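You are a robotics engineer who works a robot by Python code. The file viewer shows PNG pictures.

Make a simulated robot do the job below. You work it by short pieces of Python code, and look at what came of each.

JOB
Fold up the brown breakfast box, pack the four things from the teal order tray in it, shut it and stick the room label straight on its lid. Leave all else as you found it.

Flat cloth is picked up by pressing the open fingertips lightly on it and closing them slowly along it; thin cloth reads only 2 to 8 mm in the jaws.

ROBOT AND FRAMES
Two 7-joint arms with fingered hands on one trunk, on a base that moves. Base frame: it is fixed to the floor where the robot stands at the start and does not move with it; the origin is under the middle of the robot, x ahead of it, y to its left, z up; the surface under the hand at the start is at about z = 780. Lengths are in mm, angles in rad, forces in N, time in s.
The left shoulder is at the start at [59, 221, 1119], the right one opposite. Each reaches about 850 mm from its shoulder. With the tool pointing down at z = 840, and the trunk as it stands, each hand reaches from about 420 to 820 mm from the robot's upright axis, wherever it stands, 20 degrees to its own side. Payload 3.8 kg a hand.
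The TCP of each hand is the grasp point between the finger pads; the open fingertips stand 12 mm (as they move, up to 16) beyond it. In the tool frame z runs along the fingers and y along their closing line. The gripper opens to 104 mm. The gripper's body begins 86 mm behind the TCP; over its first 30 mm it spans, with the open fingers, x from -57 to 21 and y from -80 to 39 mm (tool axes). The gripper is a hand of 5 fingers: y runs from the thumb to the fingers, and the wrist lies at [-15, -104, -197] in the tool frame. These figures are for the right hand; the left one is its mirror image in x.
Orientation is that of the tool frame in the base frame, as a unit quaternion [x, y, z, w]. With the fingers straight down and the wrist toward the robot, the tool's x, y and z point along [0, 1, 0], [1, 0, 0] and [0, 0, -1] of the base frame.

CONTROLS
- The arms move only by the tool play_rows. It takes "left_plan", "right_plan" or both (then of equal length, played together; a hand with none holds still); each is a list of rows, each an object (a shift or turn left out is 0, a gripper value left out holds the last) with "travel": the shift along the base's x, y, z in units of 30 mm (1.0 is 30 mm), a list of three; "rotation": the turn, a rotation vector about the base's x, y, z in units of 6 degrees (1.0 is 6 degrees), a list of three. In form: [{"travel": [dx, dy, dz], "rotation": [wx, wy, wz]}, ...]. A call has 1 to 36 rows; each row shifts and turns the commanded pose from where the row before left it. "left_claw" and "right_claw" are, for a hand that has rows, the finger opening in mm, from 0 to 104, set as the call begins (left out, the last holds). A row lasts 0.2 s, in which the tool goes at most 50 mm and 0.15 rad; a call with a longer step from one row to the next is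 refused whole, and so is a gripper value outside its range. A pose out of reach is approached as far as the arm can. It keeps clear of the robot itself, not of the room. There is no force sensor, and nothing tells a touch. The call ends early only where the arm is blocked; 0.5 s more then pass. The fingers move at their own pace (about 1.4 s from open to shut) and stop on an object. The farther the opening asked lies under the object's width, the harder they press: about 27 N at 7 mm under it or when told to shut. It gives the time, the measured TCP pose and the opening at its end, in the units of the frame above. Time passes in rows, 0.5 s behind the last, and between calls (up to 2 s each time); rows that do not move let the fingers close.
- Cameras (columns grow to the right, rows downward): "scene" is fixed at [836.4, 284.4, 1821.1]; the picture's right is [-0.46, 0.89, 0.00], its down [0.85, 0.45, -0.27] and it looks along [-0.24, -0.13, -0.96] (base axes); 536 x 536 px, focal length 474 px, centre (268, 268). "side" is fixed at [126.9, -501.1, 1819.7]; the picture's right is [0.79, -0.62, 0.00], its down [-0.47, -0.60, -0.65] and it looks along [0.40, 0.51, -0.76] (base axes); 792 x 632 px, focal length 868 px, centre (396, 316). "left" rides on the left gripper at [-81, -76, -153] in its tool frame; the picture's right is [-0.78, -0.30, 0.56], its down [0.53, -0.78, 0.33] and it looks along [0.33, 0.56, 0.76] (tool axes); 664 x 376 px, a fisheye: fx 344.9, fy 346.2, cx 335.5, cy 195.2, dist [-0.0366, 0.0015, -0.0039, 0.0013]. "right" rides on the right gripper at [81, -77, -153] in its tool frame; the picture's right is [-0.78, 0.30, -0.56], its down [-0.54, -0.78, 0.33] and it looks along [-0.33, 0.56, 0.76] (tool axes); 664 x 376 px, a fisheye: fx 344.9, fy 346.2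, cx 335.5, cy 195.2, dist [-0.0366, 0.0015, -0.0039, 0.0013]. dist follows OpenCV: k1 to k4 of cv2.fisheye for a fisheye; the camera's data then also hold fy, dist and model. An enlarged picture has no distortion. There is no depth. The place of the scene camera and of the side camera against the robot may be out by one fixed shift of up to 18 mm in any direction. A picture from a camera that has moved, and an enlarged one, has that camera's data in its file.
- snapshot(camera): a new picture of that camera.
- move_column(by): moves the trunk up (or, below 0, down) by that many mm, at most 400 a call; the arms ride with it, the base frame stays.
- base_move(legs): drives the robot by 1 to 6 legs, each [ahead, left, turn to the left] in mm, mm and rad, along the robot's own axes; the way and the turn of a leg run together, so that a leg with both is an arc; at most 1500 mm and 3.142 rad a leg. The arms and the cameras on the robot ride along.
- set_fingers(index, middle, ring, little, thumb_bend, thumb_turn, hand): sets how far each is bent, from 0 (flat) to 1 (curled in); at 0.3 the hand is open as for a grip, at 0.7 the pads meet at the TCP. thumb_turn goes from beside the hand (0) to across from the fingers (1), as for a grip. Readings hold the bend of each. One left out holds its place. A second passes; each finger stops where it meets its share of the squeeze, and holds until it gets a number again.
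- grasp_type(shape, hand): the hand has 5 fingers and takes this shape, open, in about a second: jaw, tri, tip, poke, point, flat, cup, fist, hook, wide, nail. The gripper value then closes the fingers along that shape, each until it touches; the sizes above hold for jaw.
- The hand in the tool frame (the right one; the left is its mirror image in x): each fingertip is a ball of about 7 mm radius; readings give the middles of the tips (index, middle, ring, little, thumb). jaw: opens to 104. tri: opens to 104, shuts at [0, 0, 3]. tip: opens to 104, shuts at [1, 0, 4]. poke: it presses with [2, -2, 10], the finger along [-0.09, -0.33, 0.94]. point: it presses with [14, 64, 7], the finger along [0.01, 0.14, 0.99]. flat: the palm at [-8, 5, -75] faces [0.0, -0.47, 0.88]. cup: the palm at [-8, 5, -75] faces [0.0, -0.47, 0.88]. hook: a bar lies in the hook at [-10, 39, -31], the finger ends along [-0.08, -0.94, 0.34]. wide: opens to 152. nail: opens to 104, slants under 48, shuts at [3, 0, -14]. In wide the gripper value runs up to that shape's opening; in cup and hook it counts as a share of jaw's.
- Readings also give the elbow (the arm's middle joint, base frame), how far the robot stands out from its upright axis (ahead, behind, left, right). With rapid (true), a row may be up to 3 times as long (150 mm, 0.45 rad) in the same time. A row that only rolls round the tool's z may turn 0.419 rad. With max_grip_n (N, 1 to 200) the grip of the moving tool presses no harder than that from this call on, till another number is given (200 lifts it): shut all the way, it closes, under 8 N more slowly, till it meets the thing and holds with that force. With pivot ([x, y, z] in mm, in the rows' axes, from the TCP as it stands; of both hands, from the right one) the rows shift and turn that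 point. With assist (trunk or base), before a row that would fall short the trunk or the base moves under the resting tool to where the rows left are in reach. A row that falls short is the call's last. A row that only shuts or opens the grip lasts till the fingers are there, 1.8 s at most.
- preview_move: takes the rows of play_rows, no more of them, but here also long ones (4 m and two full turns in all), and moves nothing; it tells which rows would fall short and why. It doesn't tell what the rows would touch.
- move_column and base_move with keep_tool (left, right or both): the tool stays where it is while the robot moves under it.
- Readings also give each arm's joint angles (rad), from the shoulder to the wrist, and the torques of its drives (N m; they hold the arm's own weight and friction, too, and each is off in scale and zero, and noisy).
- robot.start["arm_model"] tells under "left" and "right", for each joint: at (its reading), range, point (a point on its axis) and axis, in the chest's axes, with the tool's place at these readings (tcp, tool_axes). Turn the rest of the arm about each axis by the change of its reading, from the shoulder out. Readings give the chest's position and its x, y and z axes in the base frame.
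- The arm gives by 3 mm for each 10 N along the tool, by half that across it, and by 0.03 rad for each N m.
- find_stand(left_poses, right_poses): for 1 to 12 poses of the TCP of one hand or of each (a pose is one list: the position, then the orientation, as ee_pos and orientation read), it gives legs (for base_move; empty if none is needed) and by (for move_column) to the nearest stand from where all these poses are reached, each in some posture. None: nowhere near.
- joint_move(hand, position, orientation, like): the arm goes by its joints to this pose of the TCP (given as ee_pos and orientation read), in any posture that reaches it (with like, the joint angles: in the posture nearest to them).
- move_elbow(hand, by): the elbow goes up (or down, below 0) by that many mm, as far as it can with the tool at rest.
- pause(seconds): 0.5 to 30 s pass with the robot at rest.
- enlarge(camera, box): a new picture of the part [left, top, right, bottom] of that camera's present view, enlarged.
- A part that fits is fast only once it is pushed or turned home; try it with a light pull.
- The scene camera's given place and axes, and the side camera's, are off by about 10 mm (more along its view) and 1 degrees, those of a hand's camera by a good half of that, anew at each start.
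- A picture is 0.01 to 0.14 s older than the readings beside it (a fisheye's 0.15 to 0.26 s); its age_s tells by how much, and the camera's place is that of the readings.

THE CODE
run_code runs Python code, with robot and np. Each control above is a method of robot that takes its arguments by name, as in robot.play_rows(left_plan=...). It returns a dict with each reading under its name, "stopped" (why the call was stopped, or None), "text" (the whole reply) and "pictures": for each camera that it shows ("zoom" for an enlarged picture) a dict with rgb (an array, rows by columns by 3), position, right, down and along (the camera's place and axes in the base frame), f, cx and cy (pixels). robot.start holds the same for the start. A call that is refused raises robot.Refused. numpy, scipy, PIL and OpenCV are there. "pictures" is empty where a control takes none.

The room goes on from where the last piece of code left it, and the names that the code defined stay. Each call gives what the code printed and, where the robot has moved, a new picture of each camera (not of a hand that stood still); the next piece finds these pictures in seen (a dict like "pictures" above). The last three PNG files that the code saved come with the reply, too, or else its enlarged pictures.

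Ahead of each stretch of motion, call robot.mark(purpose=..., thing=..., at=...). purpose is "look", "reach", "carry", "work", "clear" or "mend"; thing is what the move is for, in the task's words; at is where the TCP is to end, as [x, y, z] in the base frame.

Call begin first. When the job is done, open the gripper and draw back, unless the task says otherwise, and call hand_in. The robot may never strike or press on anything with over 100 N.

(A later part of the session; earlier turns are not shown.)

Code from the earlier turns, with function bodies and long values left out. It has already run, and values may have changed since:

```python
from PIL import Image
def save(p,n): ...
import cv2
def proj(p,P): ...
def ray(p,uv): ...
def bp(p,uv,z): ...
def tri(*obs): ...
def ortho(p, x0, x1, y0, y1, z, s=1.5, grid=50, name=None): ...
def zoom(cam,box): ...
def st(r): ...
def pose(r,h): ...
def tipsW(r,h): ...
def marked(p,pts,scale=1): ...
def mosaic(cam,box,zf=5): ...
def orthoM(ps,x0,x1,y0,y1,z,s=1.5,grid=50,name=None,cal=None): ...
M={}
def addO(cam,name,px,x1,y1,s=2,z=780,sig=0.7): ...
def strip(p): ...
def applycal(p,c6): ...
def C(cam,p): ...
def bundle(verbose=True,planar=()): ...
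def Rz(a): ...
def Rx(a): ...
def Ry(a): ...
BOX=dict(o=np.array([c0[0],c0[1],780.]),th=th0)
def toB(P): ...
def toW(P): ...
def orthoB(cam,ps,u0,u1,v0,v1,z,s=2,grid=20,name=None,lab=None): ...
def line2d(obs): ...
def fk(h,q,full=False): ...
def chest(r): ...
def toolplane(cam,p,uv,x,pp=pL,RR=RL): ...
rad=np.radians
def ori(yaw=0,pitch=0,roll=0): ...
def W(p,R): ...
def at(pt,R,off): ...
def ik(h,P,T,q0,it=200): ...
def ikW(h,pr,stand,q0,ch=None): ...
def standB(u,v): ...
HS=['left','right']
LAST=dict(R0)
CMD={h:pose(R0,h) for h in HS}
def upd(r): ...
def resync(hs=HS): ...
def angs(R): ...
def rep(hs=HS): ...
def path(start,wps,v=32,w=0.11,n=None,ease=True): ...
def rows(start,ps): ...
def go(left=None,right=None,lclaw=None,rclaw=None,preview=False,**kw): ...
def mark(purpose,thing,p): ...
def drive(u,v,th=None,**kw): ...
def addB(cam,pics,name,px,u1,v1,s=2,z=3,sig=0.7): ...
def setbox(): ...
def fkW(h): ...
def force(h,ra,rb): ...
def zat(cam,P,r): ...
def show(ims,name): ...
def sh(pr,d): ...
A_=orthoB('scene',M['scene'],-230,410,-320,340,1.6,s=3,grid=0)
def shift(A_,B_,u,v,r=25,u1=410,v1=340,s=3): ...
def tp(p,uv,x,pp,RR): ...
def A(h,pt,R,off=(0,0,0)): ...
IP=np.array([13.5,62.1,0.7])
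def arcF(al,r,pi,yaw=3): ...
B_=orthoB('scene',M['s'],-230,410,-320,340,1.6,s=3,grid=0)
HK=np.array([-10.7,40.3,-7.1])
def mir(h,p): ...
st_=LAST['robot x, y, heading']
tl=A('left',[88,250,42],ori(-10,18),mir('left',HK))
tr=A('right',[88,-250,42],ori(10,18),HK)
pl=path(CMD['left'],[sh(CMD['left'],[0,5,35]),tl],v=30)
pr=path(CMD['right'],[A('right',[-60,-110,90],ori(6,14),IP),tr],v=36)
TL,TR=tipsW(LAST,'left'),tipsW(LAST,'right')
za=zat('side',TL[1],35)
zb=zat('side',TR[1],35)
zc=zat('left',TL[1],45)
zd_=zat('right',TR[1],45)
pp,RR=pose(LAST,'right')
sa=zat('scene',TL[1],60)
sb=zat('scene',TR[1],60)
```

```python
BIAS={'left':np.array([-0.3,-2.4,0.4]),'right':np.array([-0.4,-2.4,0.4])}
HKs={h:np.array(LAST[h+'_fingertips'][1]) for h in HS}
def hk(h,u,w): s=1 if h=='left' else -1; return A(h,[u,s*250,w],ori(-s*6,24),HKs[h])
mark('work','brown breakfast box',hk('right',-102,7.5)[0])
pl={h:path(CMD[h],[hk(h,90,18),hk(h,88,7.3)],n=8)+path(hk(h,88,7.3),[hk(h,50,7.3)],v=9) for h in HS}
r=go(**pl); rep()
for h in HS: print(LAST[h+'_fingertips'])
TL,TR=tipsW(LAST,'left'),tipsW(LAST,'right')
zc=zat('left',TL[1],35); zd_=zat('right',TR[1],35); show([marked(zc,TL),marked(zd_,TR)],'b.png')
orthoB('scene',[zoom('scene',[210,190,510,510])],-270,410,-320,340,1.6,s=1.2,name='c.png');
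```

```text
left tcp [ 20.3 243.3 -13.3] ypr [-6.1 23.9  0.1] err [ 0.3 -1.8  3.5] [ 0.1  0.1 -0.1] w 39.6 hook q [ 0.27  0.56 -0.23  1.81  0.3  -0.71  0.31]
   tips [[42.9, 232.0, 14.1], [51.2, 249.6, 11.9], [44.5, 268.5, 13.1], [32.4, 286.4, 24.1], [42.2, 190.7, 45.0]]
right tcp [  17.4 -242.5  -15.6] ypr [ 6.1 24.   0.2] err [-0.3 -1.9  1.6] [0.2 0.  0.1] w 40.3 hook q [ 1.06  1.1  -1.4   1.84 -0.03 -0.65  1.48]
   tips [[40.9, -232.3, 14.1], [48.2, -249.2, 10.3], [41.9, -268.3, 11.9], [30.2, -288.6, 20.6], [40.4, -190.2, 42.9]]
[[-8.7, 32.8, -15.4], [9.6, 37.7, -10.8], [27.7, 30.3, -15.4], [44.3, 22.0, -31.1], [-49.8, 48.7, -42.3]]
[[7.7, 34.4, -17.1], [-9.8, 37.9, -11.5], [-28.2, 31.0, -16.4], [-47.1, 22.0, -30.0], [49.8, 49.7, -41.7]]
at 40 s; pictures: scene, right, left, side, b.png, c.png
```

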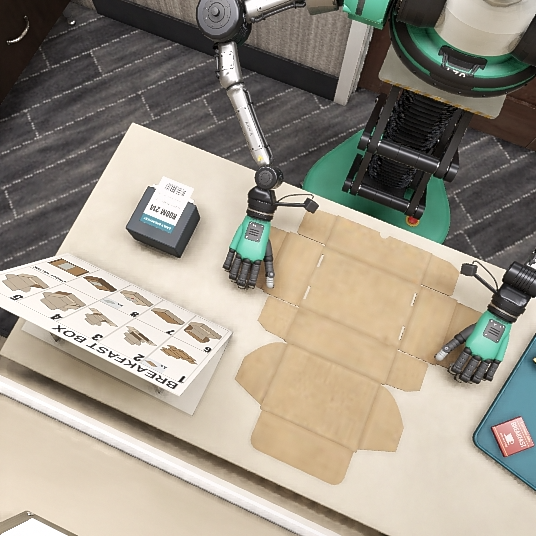

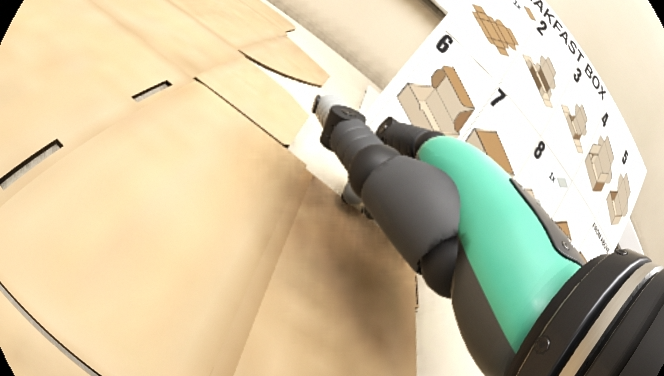

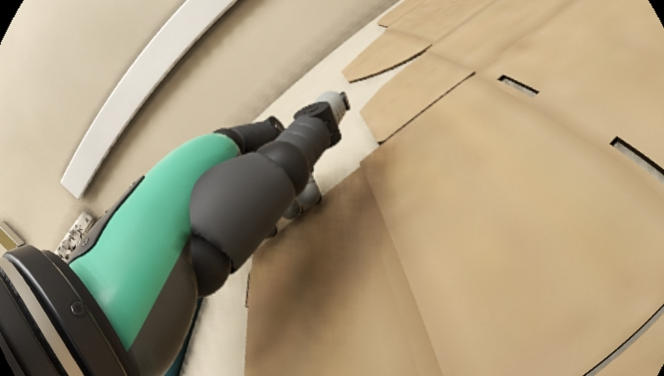

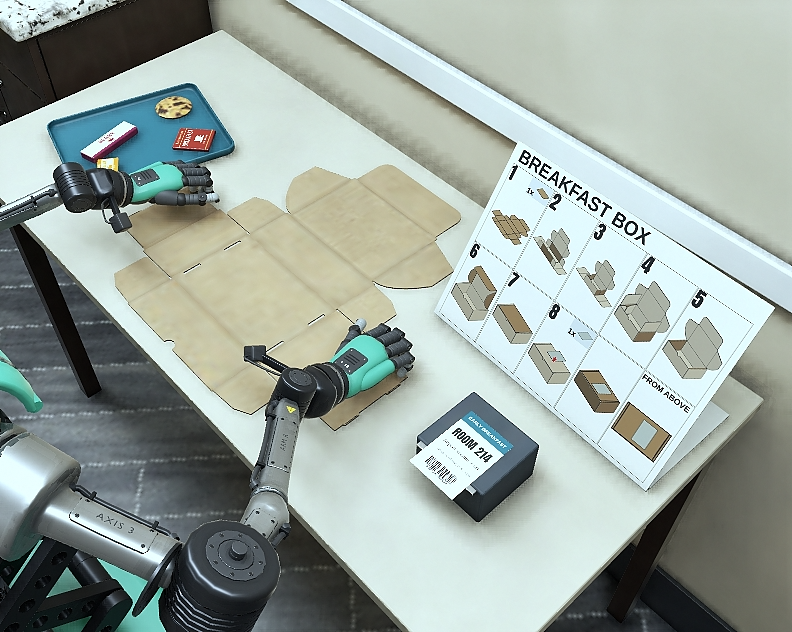

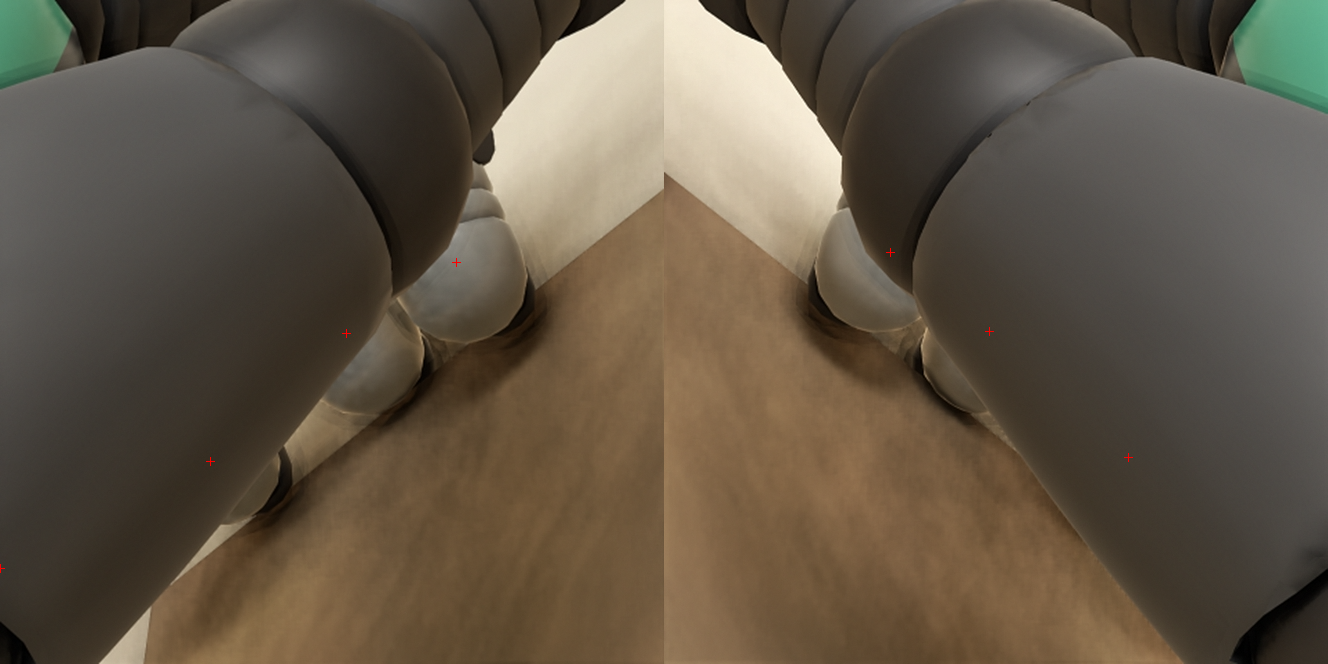

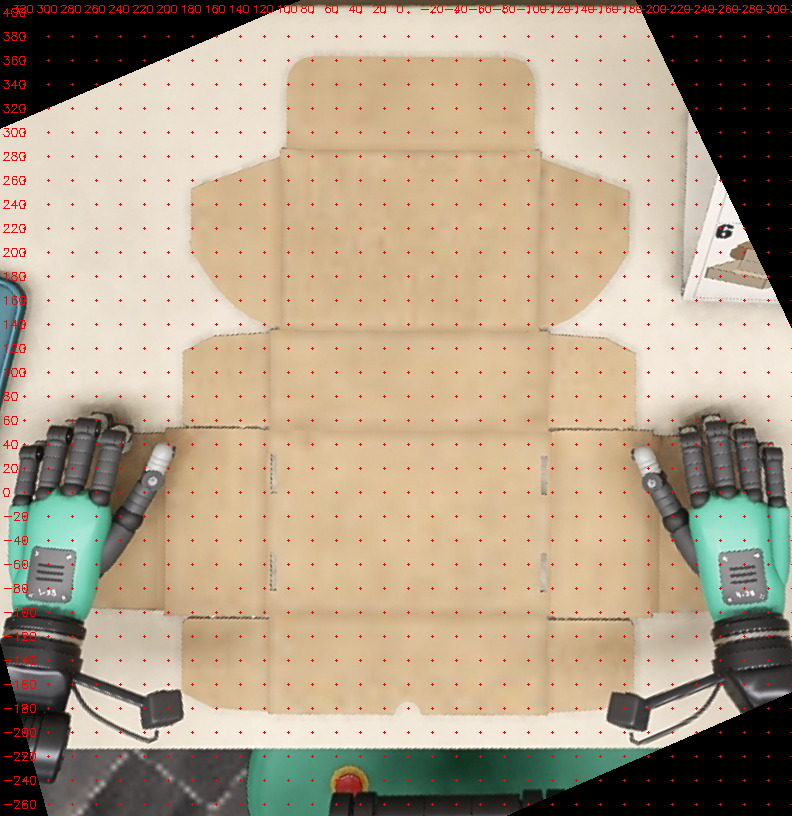

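```python
mark('work','brown breakfast box',hk('right',-99,8)[0])
pl={h:path(CMD[h],[hk(h,-99,8.0)],v=20) for h in HS}
r=go(**pl); rep()
orthoB('scene',mosaic('scene',[210,130,510,440],3),-360,260,-320,340,1.6,s=1.8,name='c.png');
```

```text
left tcp [-131.4  242.9  -14.5] ypr [-6.  23.8  0. ] err [-2.4 -2.1  1.6] [ 0.   0.2 -0. ] w 40.0 hook q [-0.34  0.59  0.03  2.29  0.18 -0.66  0.4 ]
   tips [[-108.7, 231.8, 12.8], [-100.7, 251.0, 9.9], [-107.1, 268.2, 11.9], [-119.2, 286.2, 22.9], [-109.3, 190.5, 43.8]]
right tcp [-131.6 -242.   -14.7] ypr [ 6.1 24.   0.3] err [-0.2 -1.4  1.8] [0.3 0.1 0.1] w 39.8 hook q [ 0.78  1.42 -1.39  2.31 -0.39 -0.83  1.74]
   tips [[-108.9, -231.9, 14.3], [-102.5, -249.6, 9.8], [-107.0, -267.9, 12.7], [-118.7, -288.2, 21.4], [-108.5, -189.7, 43.8]]
at 42 s; pictures: scene, right, left, side, c.png
```

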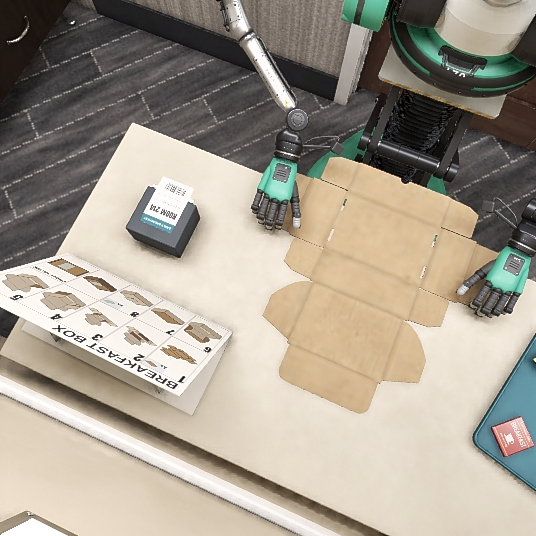

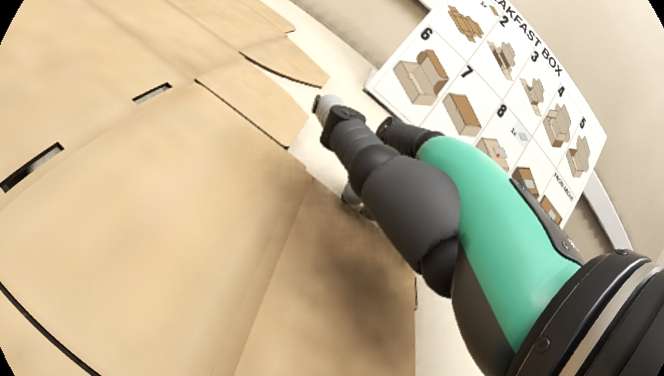

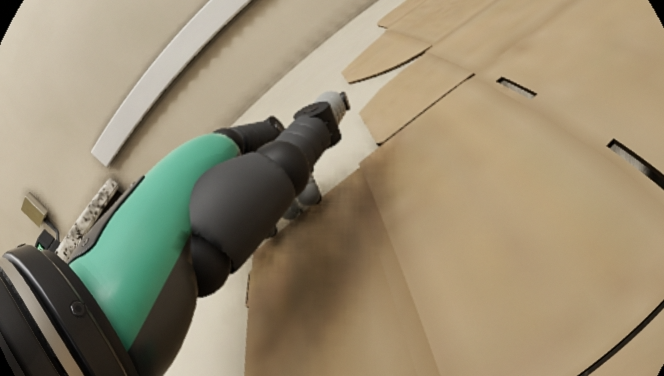

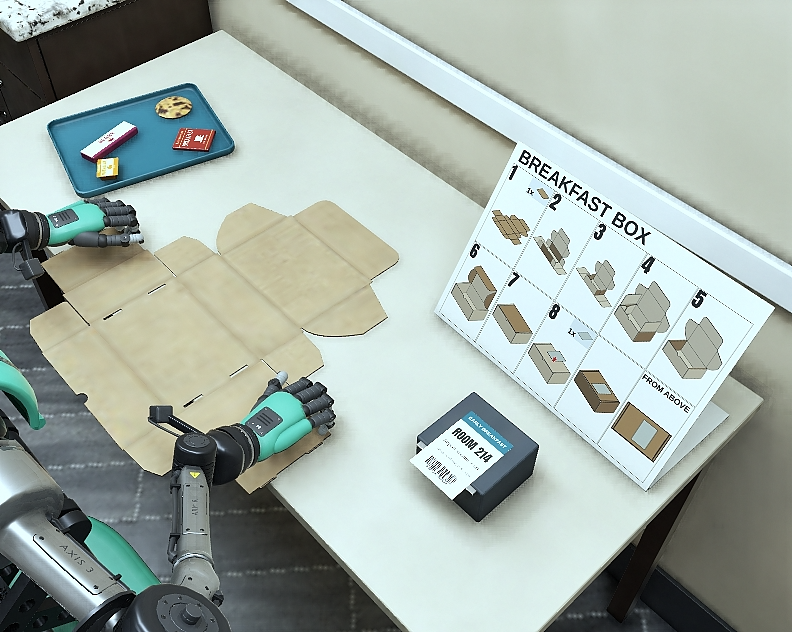

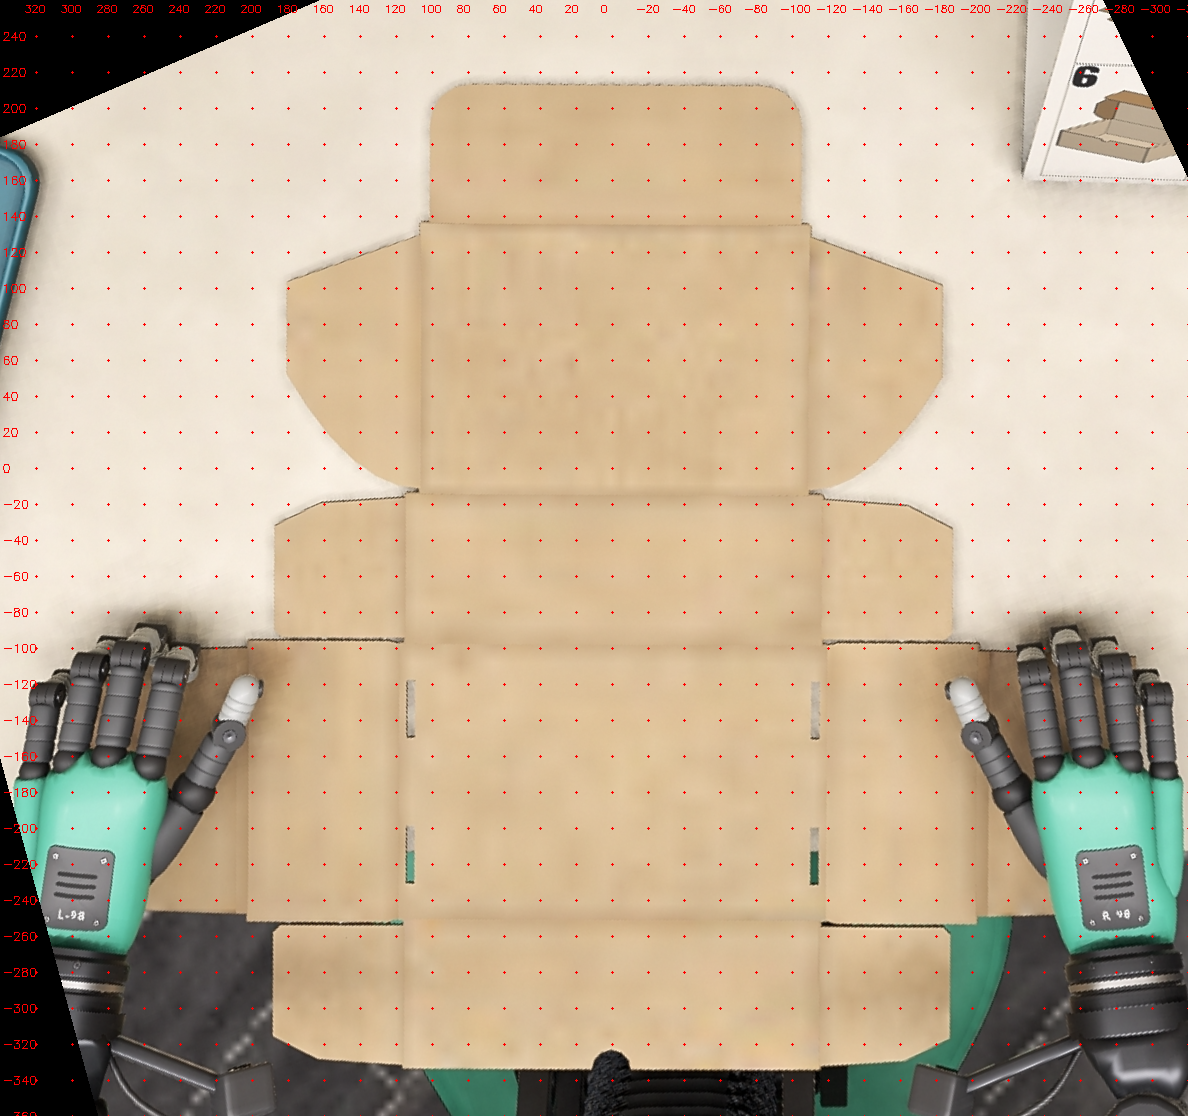

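```python
def setB(u,v,dth=0):
    "move the box frame within itself"
    BOX['o']=toW([u,v,0]); BOX['th']=BOX['th']+rad(dth)
setB(-174.3,-0.6,-0.15)
st_=LAST['robot x, y, heading']
HKs={'left':np.array([10.0,37.7,-10.3]),'right':np.array([-10.0,38.2,-10.5])}
tr=A('right',[399,-45,22],ori(2,24),HKs['right']); tl=A('left',[118,-35,22],ori(-48,24),HKs['left']); tl2=A('left',[118,-35,5],ori(-48,24),HKs['left'])
print(ikW('right',tr,st_,LAST['right_joint angles']),ikW('left',tl2,st_,LAST['left_joint angles']))
pl=path(CMD['left'],[sh(CMD['left'],[6,-3,22]),A('left',[125,90,45],ori(-35,24),HKs['left']),tl],v=32)+path(tl,[tl2],v=8)
pr=path(CMD['right'],[sh(CMD['right'],[10,2,25]),A('right',[280,-130,55],ori(4,24),HKs['right']),tr],v=34)
go(left=pl,right=pr,preview=True)
```

```text
(array([ 1.25,  0.09, -1.26,  0.76,  0.08, -0.66,  1.19]), np.float64(0.0), np.float64(0.0), array([ -77., -228.,  209.])) (array([ 0.48,  0.58, -0.79,  1.92,  0.64, -0.62, -0.01]), np.float64(0.0), np.float64(0.0), array([-250.,  355.,  103.]))
every row is in reach
left fingertips at the last pose, as now bent (base frame): [[513.0, 314.0, 789.0], [531.0, 324.0, 785.0], [537.0, 342.0, 788.0], [539.0, 364.0, 798.0], [488.0, 282.0, 819.0]]
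right fingertips at the last pose, as now bent (base frame): [[802.0, 351.0, 806.0], [809.0, 334.0, 802.0], [805.0, 315.0, 805.0], [793.0, 295.0, 814.0], [802.0, 393.0, 836.0]]
at 42 s; pictures: scene, side
```

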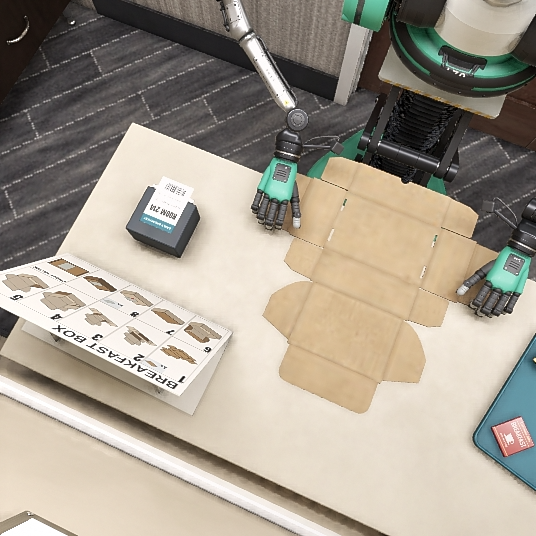

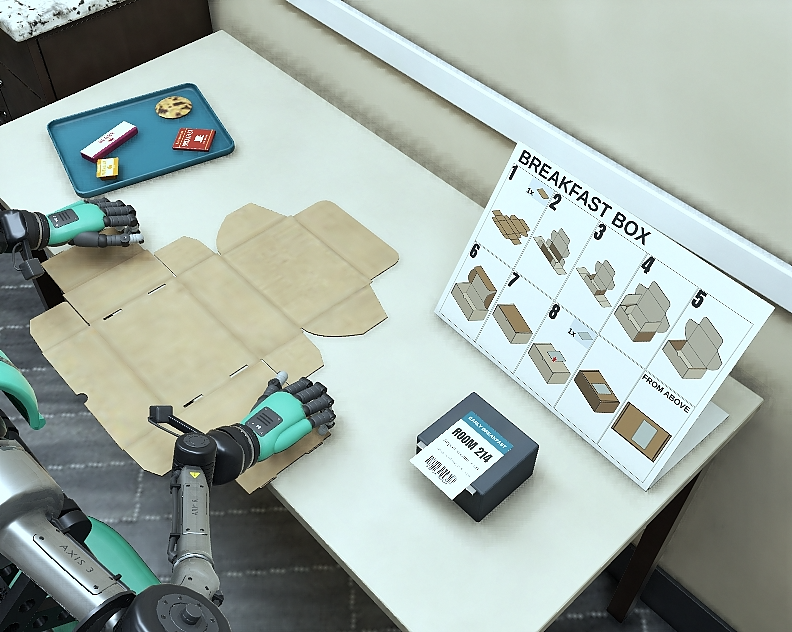

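```python
mark('reach','brown breakfast box',tr[0])
r=go(left=pl,right=pr); rep()
print(LAST['right_fingertips'])
M['r']=mosaic('right',[150,60,420,330],4)
orthoB('right',M['r'],290,420,-110,120,1.6,s=5,grid=10,name='a.png');
```

```text
left tcp [ 89.2 -18.6 -14.9] ypr [-47.7  24.5   0.5] err [-1.5 -1.8  5.2] [ 0.  -0.6  0.3] w 40.0 hook q [ 0.44  0.54 -0.74  1.92  0.63 -0.66 -0.06]
   tips [[98.4, -42.0, 12.6], [116.0, -35.0, 11.8], [123.8, -15.8, 11.9], [127.8, 7.3, 22.3], [70.0, -72.2, 43.4]]
right tcp [368.6 -34.7  -1.9] ypr [ 2.1 24.   0.1] err [ 0.2 -1.   1.6] [0.1 0.  0.1] w 39.8 hook q [ 1.28  0.1  -1.33  0.76  0.13 -0.65  1.22]
   tips [[391.6, -24.9, 27.5], [399.2, -44.7, 20.9], [391.3, -62.1, 25.6], [378.3, -81.5, 34.4], [395.3, 16.0, 56.5]]
[[9.0, 33.3, -17.4], [-11.1, 36.9, -8.6], [-28.2, 31.0, -16.4], [-47.1, 22.0, -30.0], [49.8, 49.7, -41.7]]
at 46 s; pictures: scene, right, left, side, a.png
```

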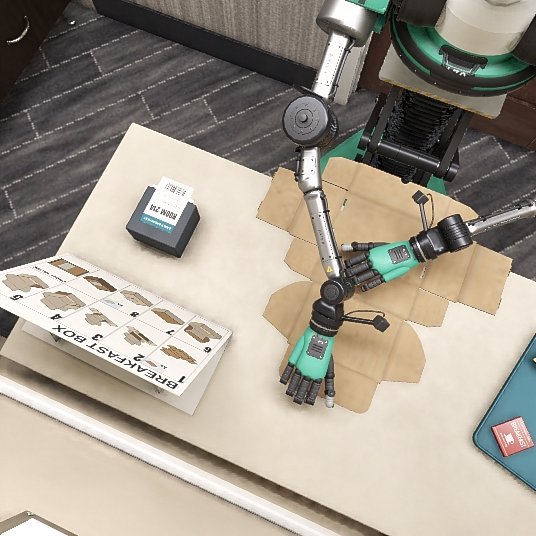

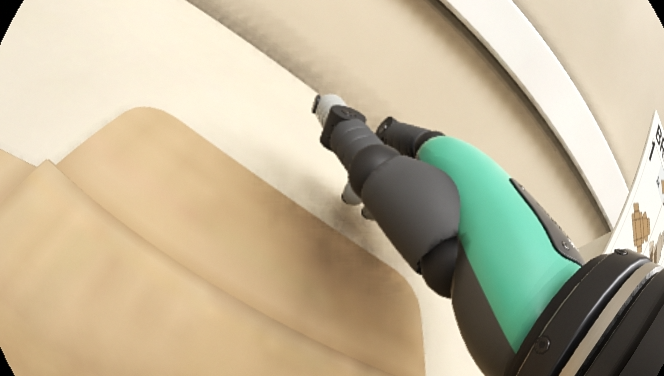

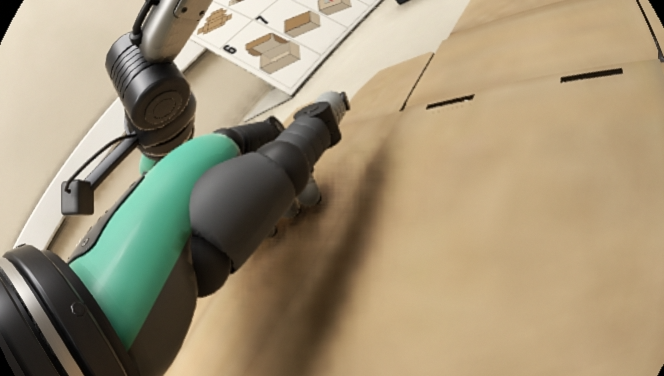

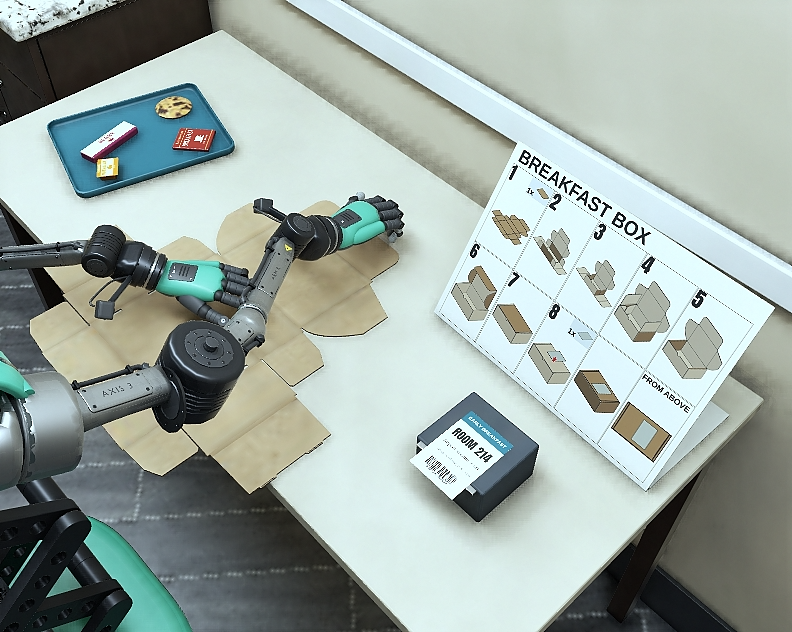

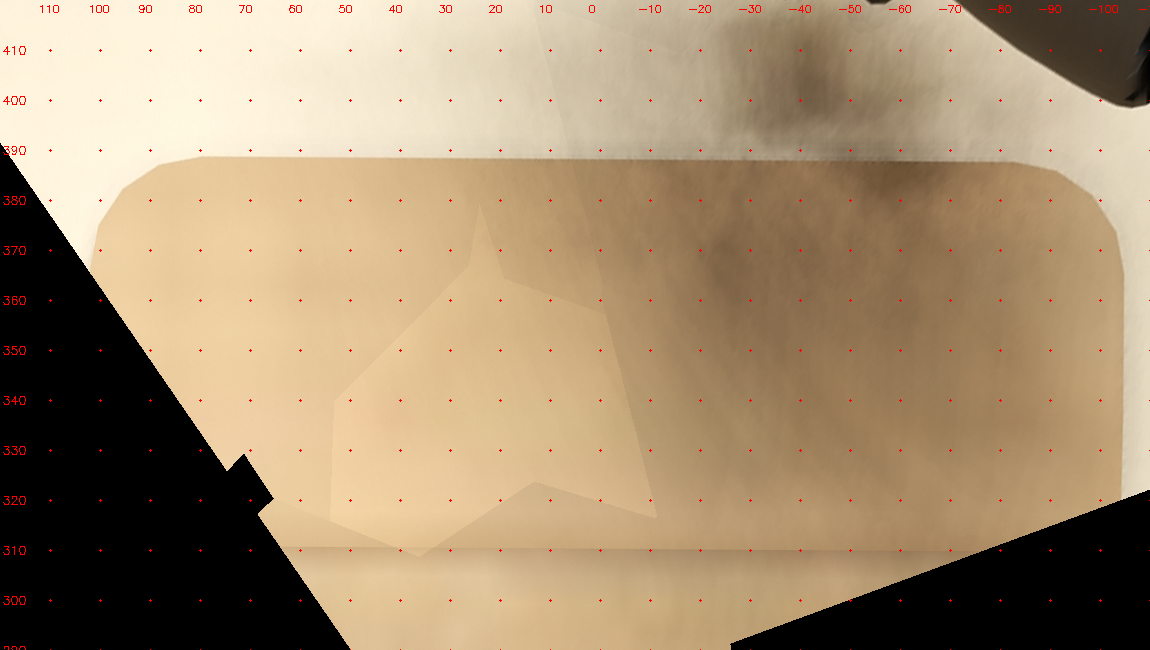

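```python
BIAS['right']=np.array([0,-1.6,1.0])
HR=np.array([-10.6,38.0,-8.8]); Rt=ori(2,24)
def arcT(al,r): return A('right',[310.2+r*np.cos(rad(al)),-45,9.0+r*np.sin(rad(al))],Rt,HR)
a=A('right',[396,-45,7.0],Rt,HR); b=A('right',[383.5,-45,7.0],Rt,HR)
mark('work','brown breakfast box',arcT(55,74)[0])
pr=path(CMD['right'],[a],v=7)+path(a,[b],v=4)+path(b,[arcT(2,73.3),arcT(7,73.3),arcT(14,73.3)],v=4)
r=go(right=pr); rep(); print(LAST['right_fingertips'])
T=tipsW(LAST,'right'); za=zat('right',T[1],45); zb=zat('side',toW([360,-60,10]),70); show([za,zb],'a.png')
```

```text
left tcp [ 87.8 -20.3 -13.4] ypr [-48.   24.8   0.5] err [-2.8 -3.5  6.7] [-0.2 -0.9  0. ] w 39.9 hook q [ 0.44  0.54 -0.74  1.92  0.64 -0.65 -0.06]
   tips [[96.8, -43.6, 14.3], [115.2, -35.7, 11.1], [122.3, -17.5, 13.5], [126.4, 5.6, 23.9], [68.2, -73.6, 45.0]]
right tcp [348.4 -35.1   3.2] ypr [ 2.1 24.   0.1] err [-1.4 -1.3  1. ] [0.1 0.  0.1] w 39.8 hook q [ 1.27  0.2  -1.35  0.94  0.12 -0.74  1.26]
   tips [[371.5, -25.3, 32.6], [378.5, -45.7, 26.6], [371.1, -62.6, 30.7], [358.1, -82.0, 39.5], [375.1, 15.6, 61.6]]
[[9.0, 33.3, -17.4], [-11.6, 36.6, -9.4], [-28.2, 31.0, -16.4], [-47.1, 22.0, -30.0], [49.8, 49.7, -41.7]]
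at 51 s; pictures: scene, right, side, a.png
```

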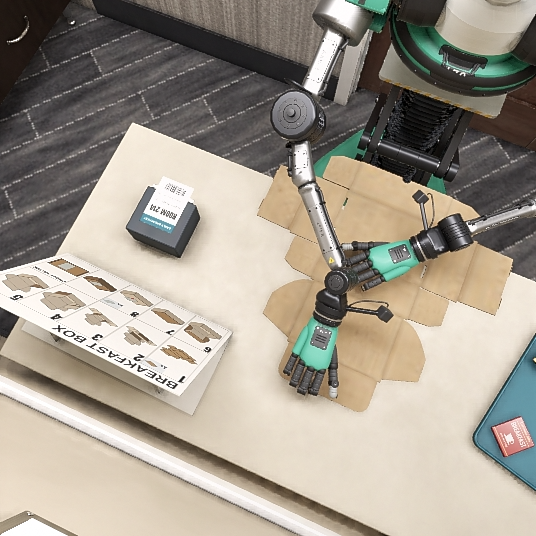

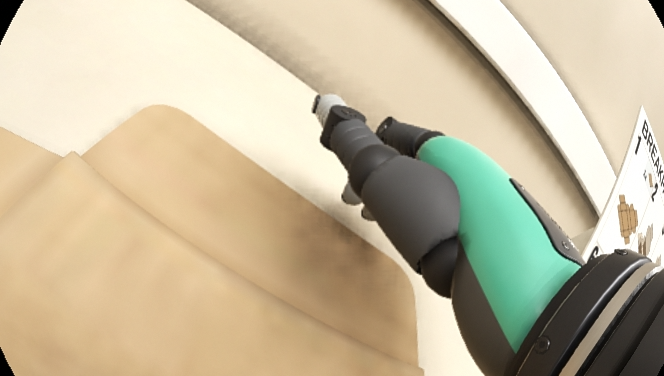

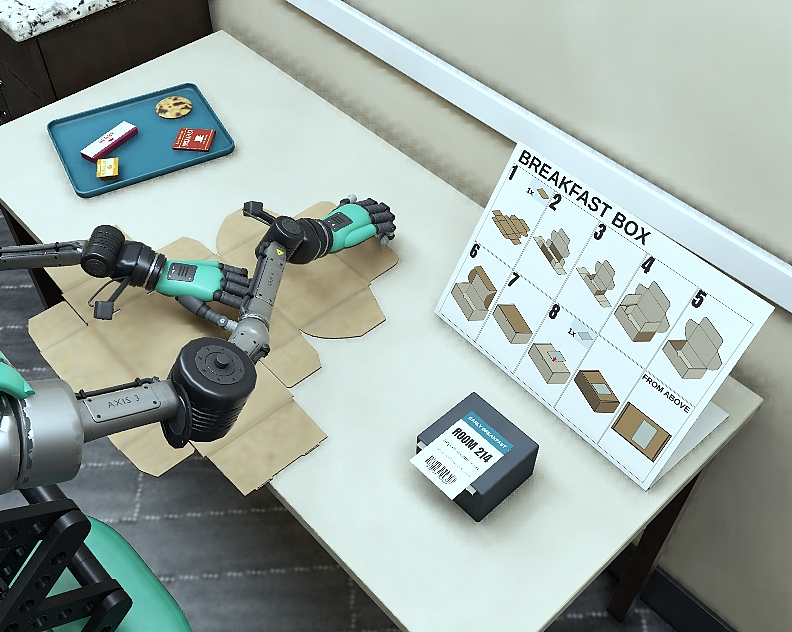

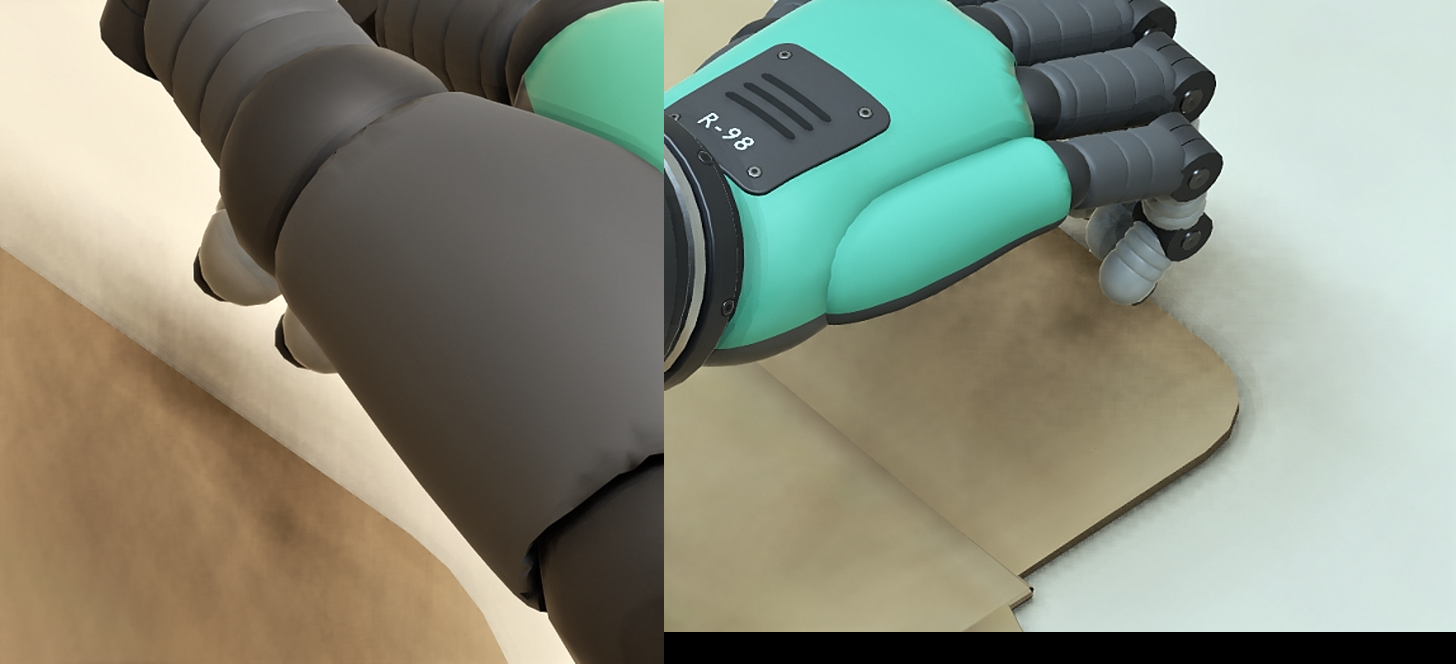

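```python
OUT=np.array([(-159.8,116),(-158,116),(-155.5,162),(-142,188),(-80,188),(-80,116),(-78.2,118),(-78.2,203),(-74,203),(-71,290.7),(71,290.7),(74,203),(78.2,203),(78.2,118),(80,116),(80,188),(142,188),(155.5,162),(158,116),(161,116),(162,108),(168,128),(185,151),(228,182),(278,182),(305,108),(311,108),(311,103),(366,103),(388.5,80)])
OUT=np.vstack([OUT,OUT[::-1]*[1,-1]])
def overlay(im,u1,v1,s,pts=OUT,col=(0,0,255)):
    q=np.stack([(v1-pts[:,1])*s,(u1-pts[:,0])*s],1); cv2.polylines(im,[np.round(q*16).astype(np.int32)],True,col,1,cv2.LINE_AA,4); return im
def flatpose(feats,ps=None,cam='scene',z=1.6):
    "pose of the blank against the first ortho picture, from patches"
    ps=ps or mosaic('scene',[210,130,510,440],3); B_=orthoB(cam,ps,-230,410,-320,340,z,s=3,grid=0); E=[];d=[]
    for uv in feats:
        try: du,dv,cc=shift(A_,B_,*uv)
        except Exception as e: print(uv,'fail'); continue
        print(uv,du,dv,cc)
        if cc>0.9: E+=[[1,0,-uv[1]],[0,1,uv[0]]]; d+=[du,dv]
    x=np.linalg.lstsq(np.array(E,float),np.array(d,float),rcond=None)[0]; print('du dv dth',x[:2],np.degrees(x[2])); return x[0],x[1],np.degrees(x[2])
x=flatpose([(375,90),(278,182),(278,-182),(228,182),(70,290),(70,-290),(142,188),(142,-188)]); setB(*x)
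im=orthoB('scene',mosaic('scene',[210,130,510,440],3),-180,410,-320,340,1.6,s=1.8); Image.fromarray(overlay(im,410,340,1.8)).save('a.png')
z=zat('side',toW([-40,-290,0]),40); show([z],'b.png')
```

```text
(375, 90) -3.9 -3.22 0.999
(278, 182) -2.43 -2.26 0.998
(278, -182) -6.38 -1.63 0.996
(228, 182) -2.52 -1.93 0.999
(70, 290) -0.3 0.3 0.998
(70, -290) -7.05 1.3 0.996
(142, 188) -1.97 -0.43 0.997
(142, -188) -6.07 0.13 0.996
du dv dth [-4.22  1.29] -0.6538773186080421
at 51 s; pictures: a.png, b.png
```

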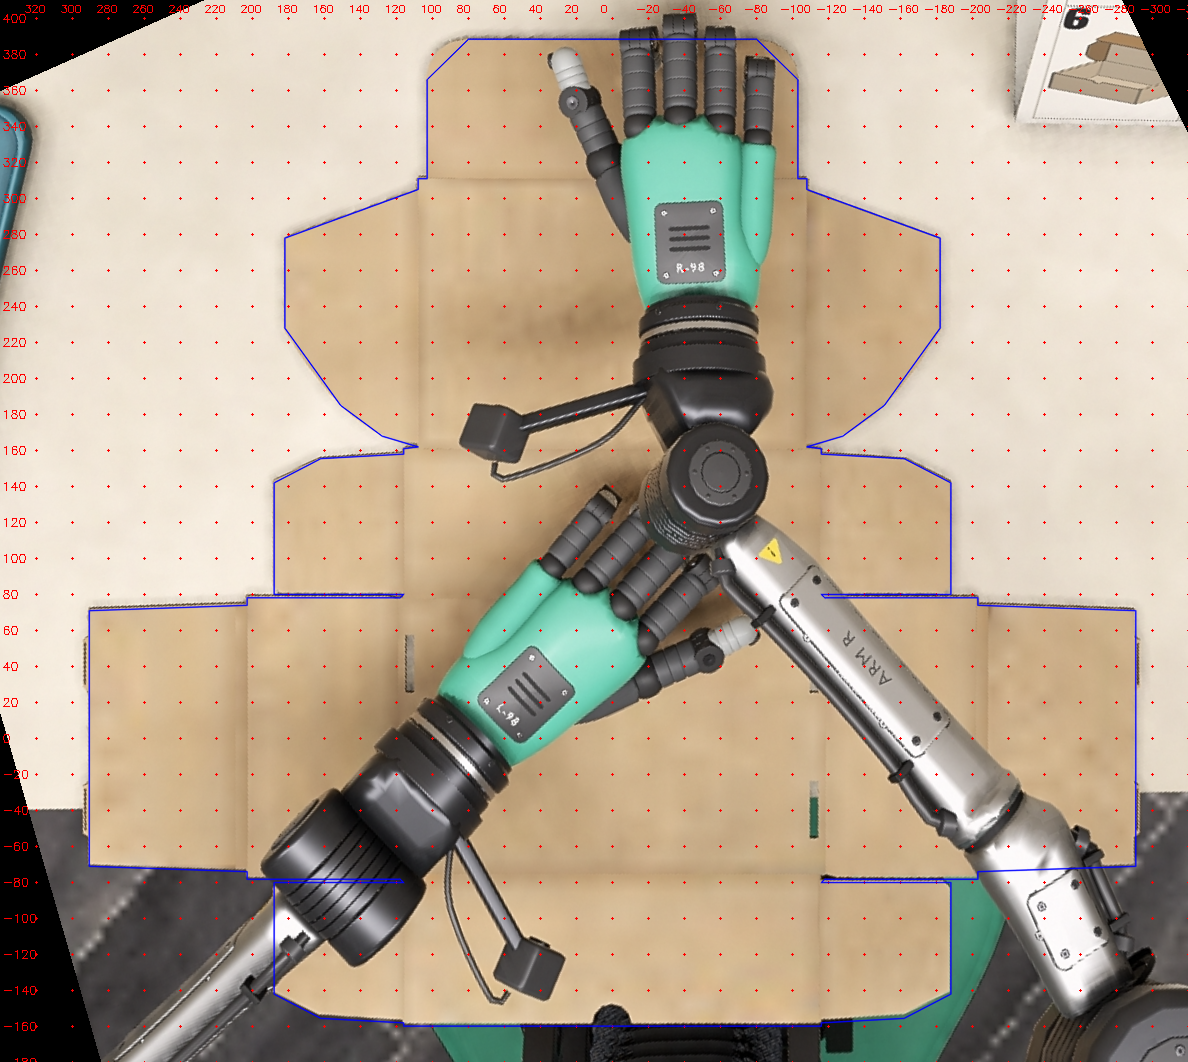

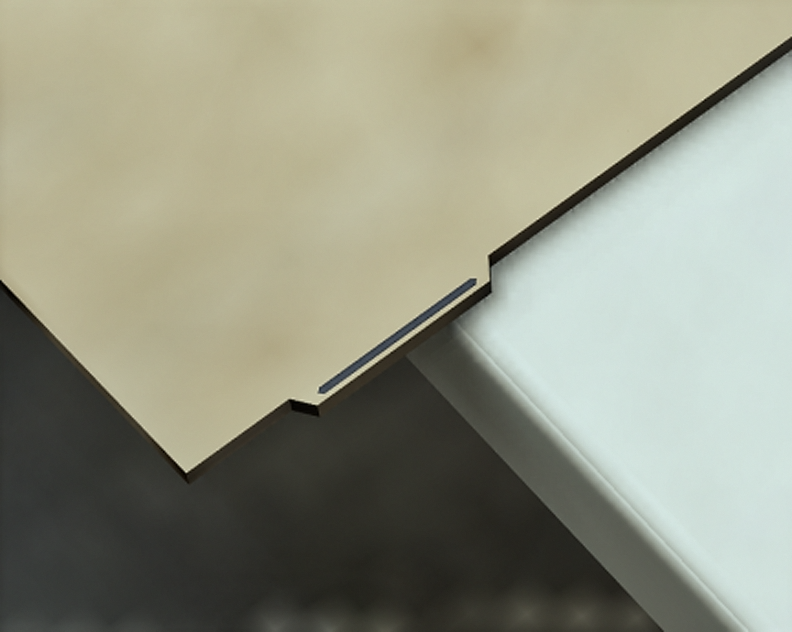

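```python
st_=LAST['robot x, y, heading']
RLw=ori(-10,0); TH=np.array([-0.3,-59.0,2.2])
tl=A('left',[-62,240,45],RLw,TH)
tr=A('right',[172,-215,60],ori(80,35),IP)
print(ikW('right',tr,st_,LAST['right_joint angles']),ikW('left',tl,st_,LAST['left_joint angles']))
for al in [20,60,90,125]:
    print(al,ikW('right',at([77+80*np.cos(rad(al)),-100,80*np.sin(rad(al))],ori(85,50),IP),st_,LAST['right_joint angles']))
pl=path(CMD['left'],[sh(CMD['left'],[-3,4,30]),tl],v=34)
pr=path(CMD['right'],[A('right',[330,-110,70],ori(20,26),HR),tr],v=34)
r=go(left=pl,right=pr,preview=True)
```

```text
(array([ 1.44,  0.91, -1.78,  0.94, -0.07,  1.25,  1.16]), np.float64(0.0), np.float64(0.0), array([-137., -446.,  273.])) (array([-0.15,  1.1 ,  0.05,  2.46,  0.7 , -1.19,  0.61]), np.float64(0.0), np.float64(0.0), array([-362.,  466.,  206.]))
20 (array([ 1.1 ,  0.65, -1.39,  0.8 , -0.14,  1.31,  1.06]), np.float64(0.0), np.float64(0.0), array([-126., -385.,  192.]))
60 (array([ 1.1 ,  0.89, -1.4 ,  1.21, -0.11,  1.13,  1.09]), np.float64(0.0), np.float64(0.0), array([-159., -441.,  219.]))
90 (array([ 1.02,  1.03, -1.35,  1.44, -0.12,  1.04,  1.09]), np.float64(0.0), np.float64(0.0), array([-190., -469.,  228.]))
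125 (array([ 0.81,  1.11, -1.19,  1.59, -0.17,  1.  ,  1.05]), np.float64(0.0), np.float64(0.0), array([-226., -484.,  221.]))
every row is in reach
left fingertips at the last pose, as now bent (base frame): [[420.0, 568.0, 844.0], [426.0, 585.0, 838.0], [422.0, 604.0, 844.0], [414.0, 623.0, 859.0], [431.0, 525.0, 869.0]]
right fingertips at the last pose, as now bent (base frame): [[591.0, 112.0, 838.0], [612.0, 116.0, 834.0], [628.0, 106.0, 836.0], [645.0, 89.0, 842.0], [550.0, 115.0, 867.0]]
at 51 s; pictures: scene, side
```

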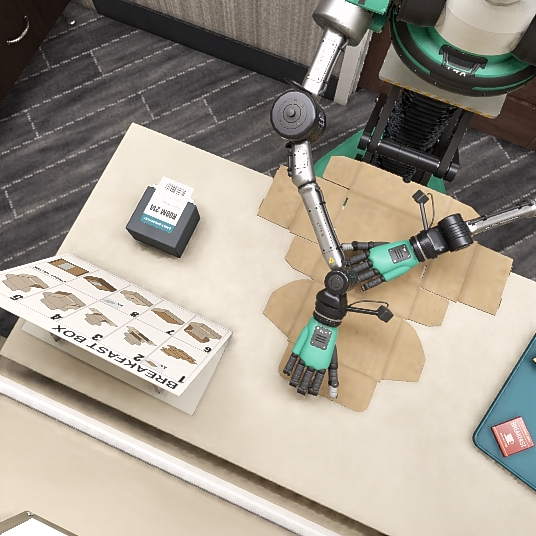

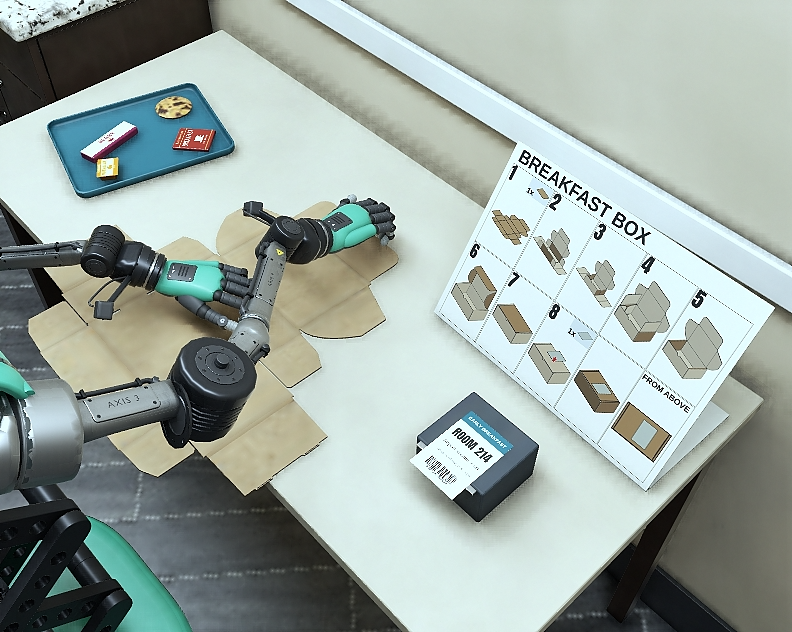

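```python
RRw=ori(25,0)
tr=A('right',[-61,-262,40],RRw,TH)
HL=np.array([10.0,37.7,-10.3])
tl=A('left',[150,262,70],ori(-80,10),HL)
print(ikW('right',tr,st_,LAST['right_joint angles']),ikW('left',tl,st_,LAST['left_joint angles']))
pl=path(CMD['left'],[sh(CMD['left'],[-2,6,30]),tl],v=34)
pr=path(CMD['right'],[A('right',[250,-150,70],ori(12,15),HR),tr],v=36)
mark('mend','brown breakfast box',tr[0])
r=go(left=pl,right=pr); 
r=upd(robot.grasp_type(shape='jaw',hand='right')); rep(); print(LAST['right_fingertips'])
```

```text
(array([ 1.09,  1.6 , -1.32,  2.47,  0.83, -0.77,  0.73]), np.float64(0.0), np.float64(0.0), array([-305., -529.,  333.])) (array([ 0.93,  0.95, -0.64,  1.28,  1.89, -1.43, -1.35]), np.float64(0.0), np.float64(0.0), array([-204.,  435.,  221.]))
left tcp [133.2 295.9  53.5] ypr [-80.1   9.8   0.1] err [-1.1 -1.6  0.6] [ 0.2 -0.1 -0.1] w 39.9 hook q [ 0.88  0.89 -0.53  1.28  1.8  -1.48 -1.33]
   tips [[129.7, 265.1, 74.3], [149.2, 263.1, 69.4], [165.1, 273.8, 73.9], [181.5, 288.1, 87.5], [91.0, 247.1, 103.4]]
right tcp [  -9.6 -236.9   41. ] ypr [24.9 -0.2  0.1] err [-1.9 -1.7 -0.2] [ 0.   0.3 -0.1] w 97.5 jaw q [ 1.14  1.61 -1.37  2.46  0.84 -0.77  0.72]
   tips [[39.7, -207.4, 37.8], [47.7, -223.0, 37.0], [54.2, -236.7, 41.0], [60.0, -253.1, 60.4], [-63.1, -252.6, 38.0]]
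[[5.9, 57.1, 3.0], [-11.6, 57.8, 3.8], [-26.7, 57.9, -0.3], [-44.0, 56.2, -19.7], [8.3, -55.2, 3.2]]
at 56 s; pictures: scene, right, left, side
```

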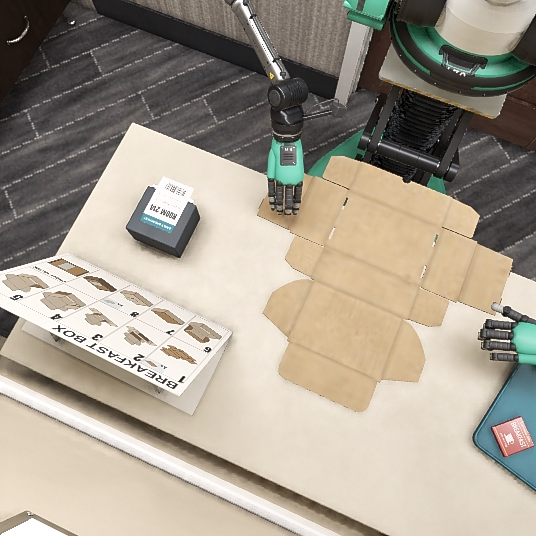

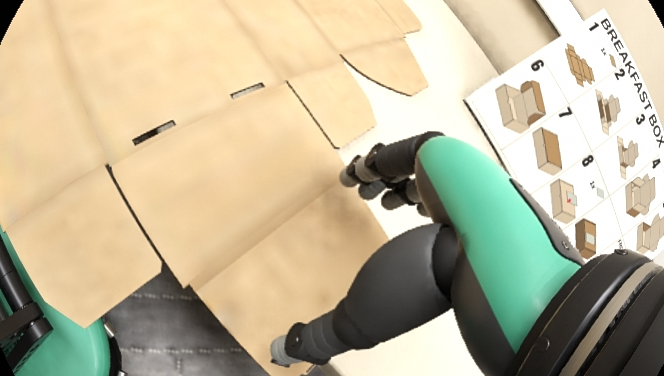

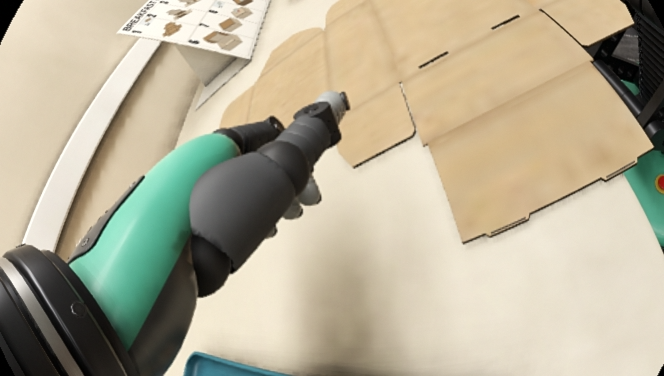

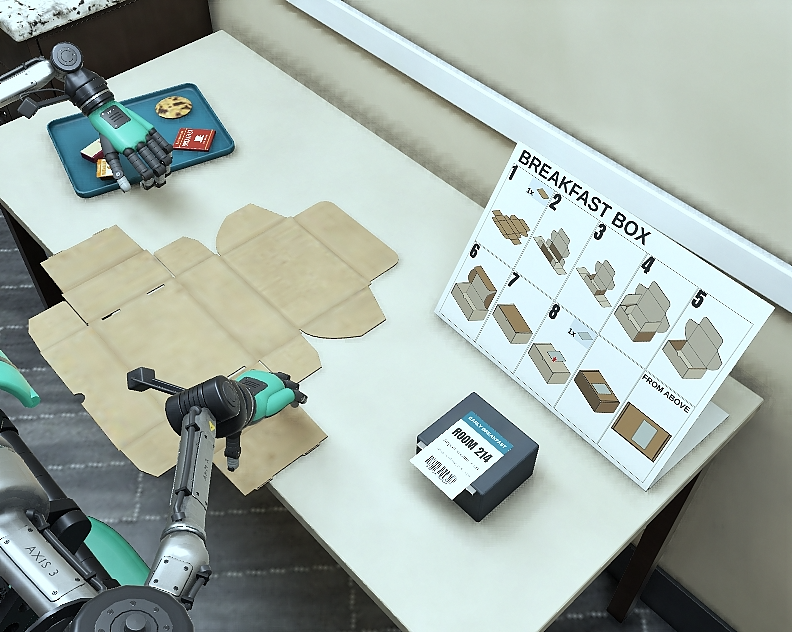

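```python
mark('reach','brown breakfast box',A('right',[-61,-258,7],RRw,TH)[0])
r=drive(-452,45,keep_tool='both'); print(toB([*LAST['robot x, y, heading'][:2],780])); rep()
```

```text
[-452.41   45.6     0.  ]
left tcp [134.1 295.2  54.2] ypr [-80.1   9.7   0.1] err [-0.2 -2.3  1.3] [ 0.3 -0.1 -0.1] w 39.9 hook q [ 1.05  0.68 -0.62  1.1   1.68 -1.46 -1.29]
   tips [[130.7, 264.4, 74.9], [150.2, 262.4, 70.1], [166.1, 273.1, 74.6], [182.4, 287.4, 88.2], [92.0, 246.4, 104.0]]
right tcp [  -8.5 -237.4   41.5] ypr [24.8 -0.4  0.2] err [-0.8 -2.2  0.3] [-0.   0.4 -0.2] w 101.3 jaw q [ 1.15  1.58 -1.31  2.21  1.15 -0.69  0.36]
   tips [[42.6, -207.4, 38.8], [49.8, -222.8, 37.7], [57.0, -237.8, 41.1], [61.0, -252.3, 60.1], [-63.4, -262.4, 39.7]]
at 59 s; pictures: scene, side
```

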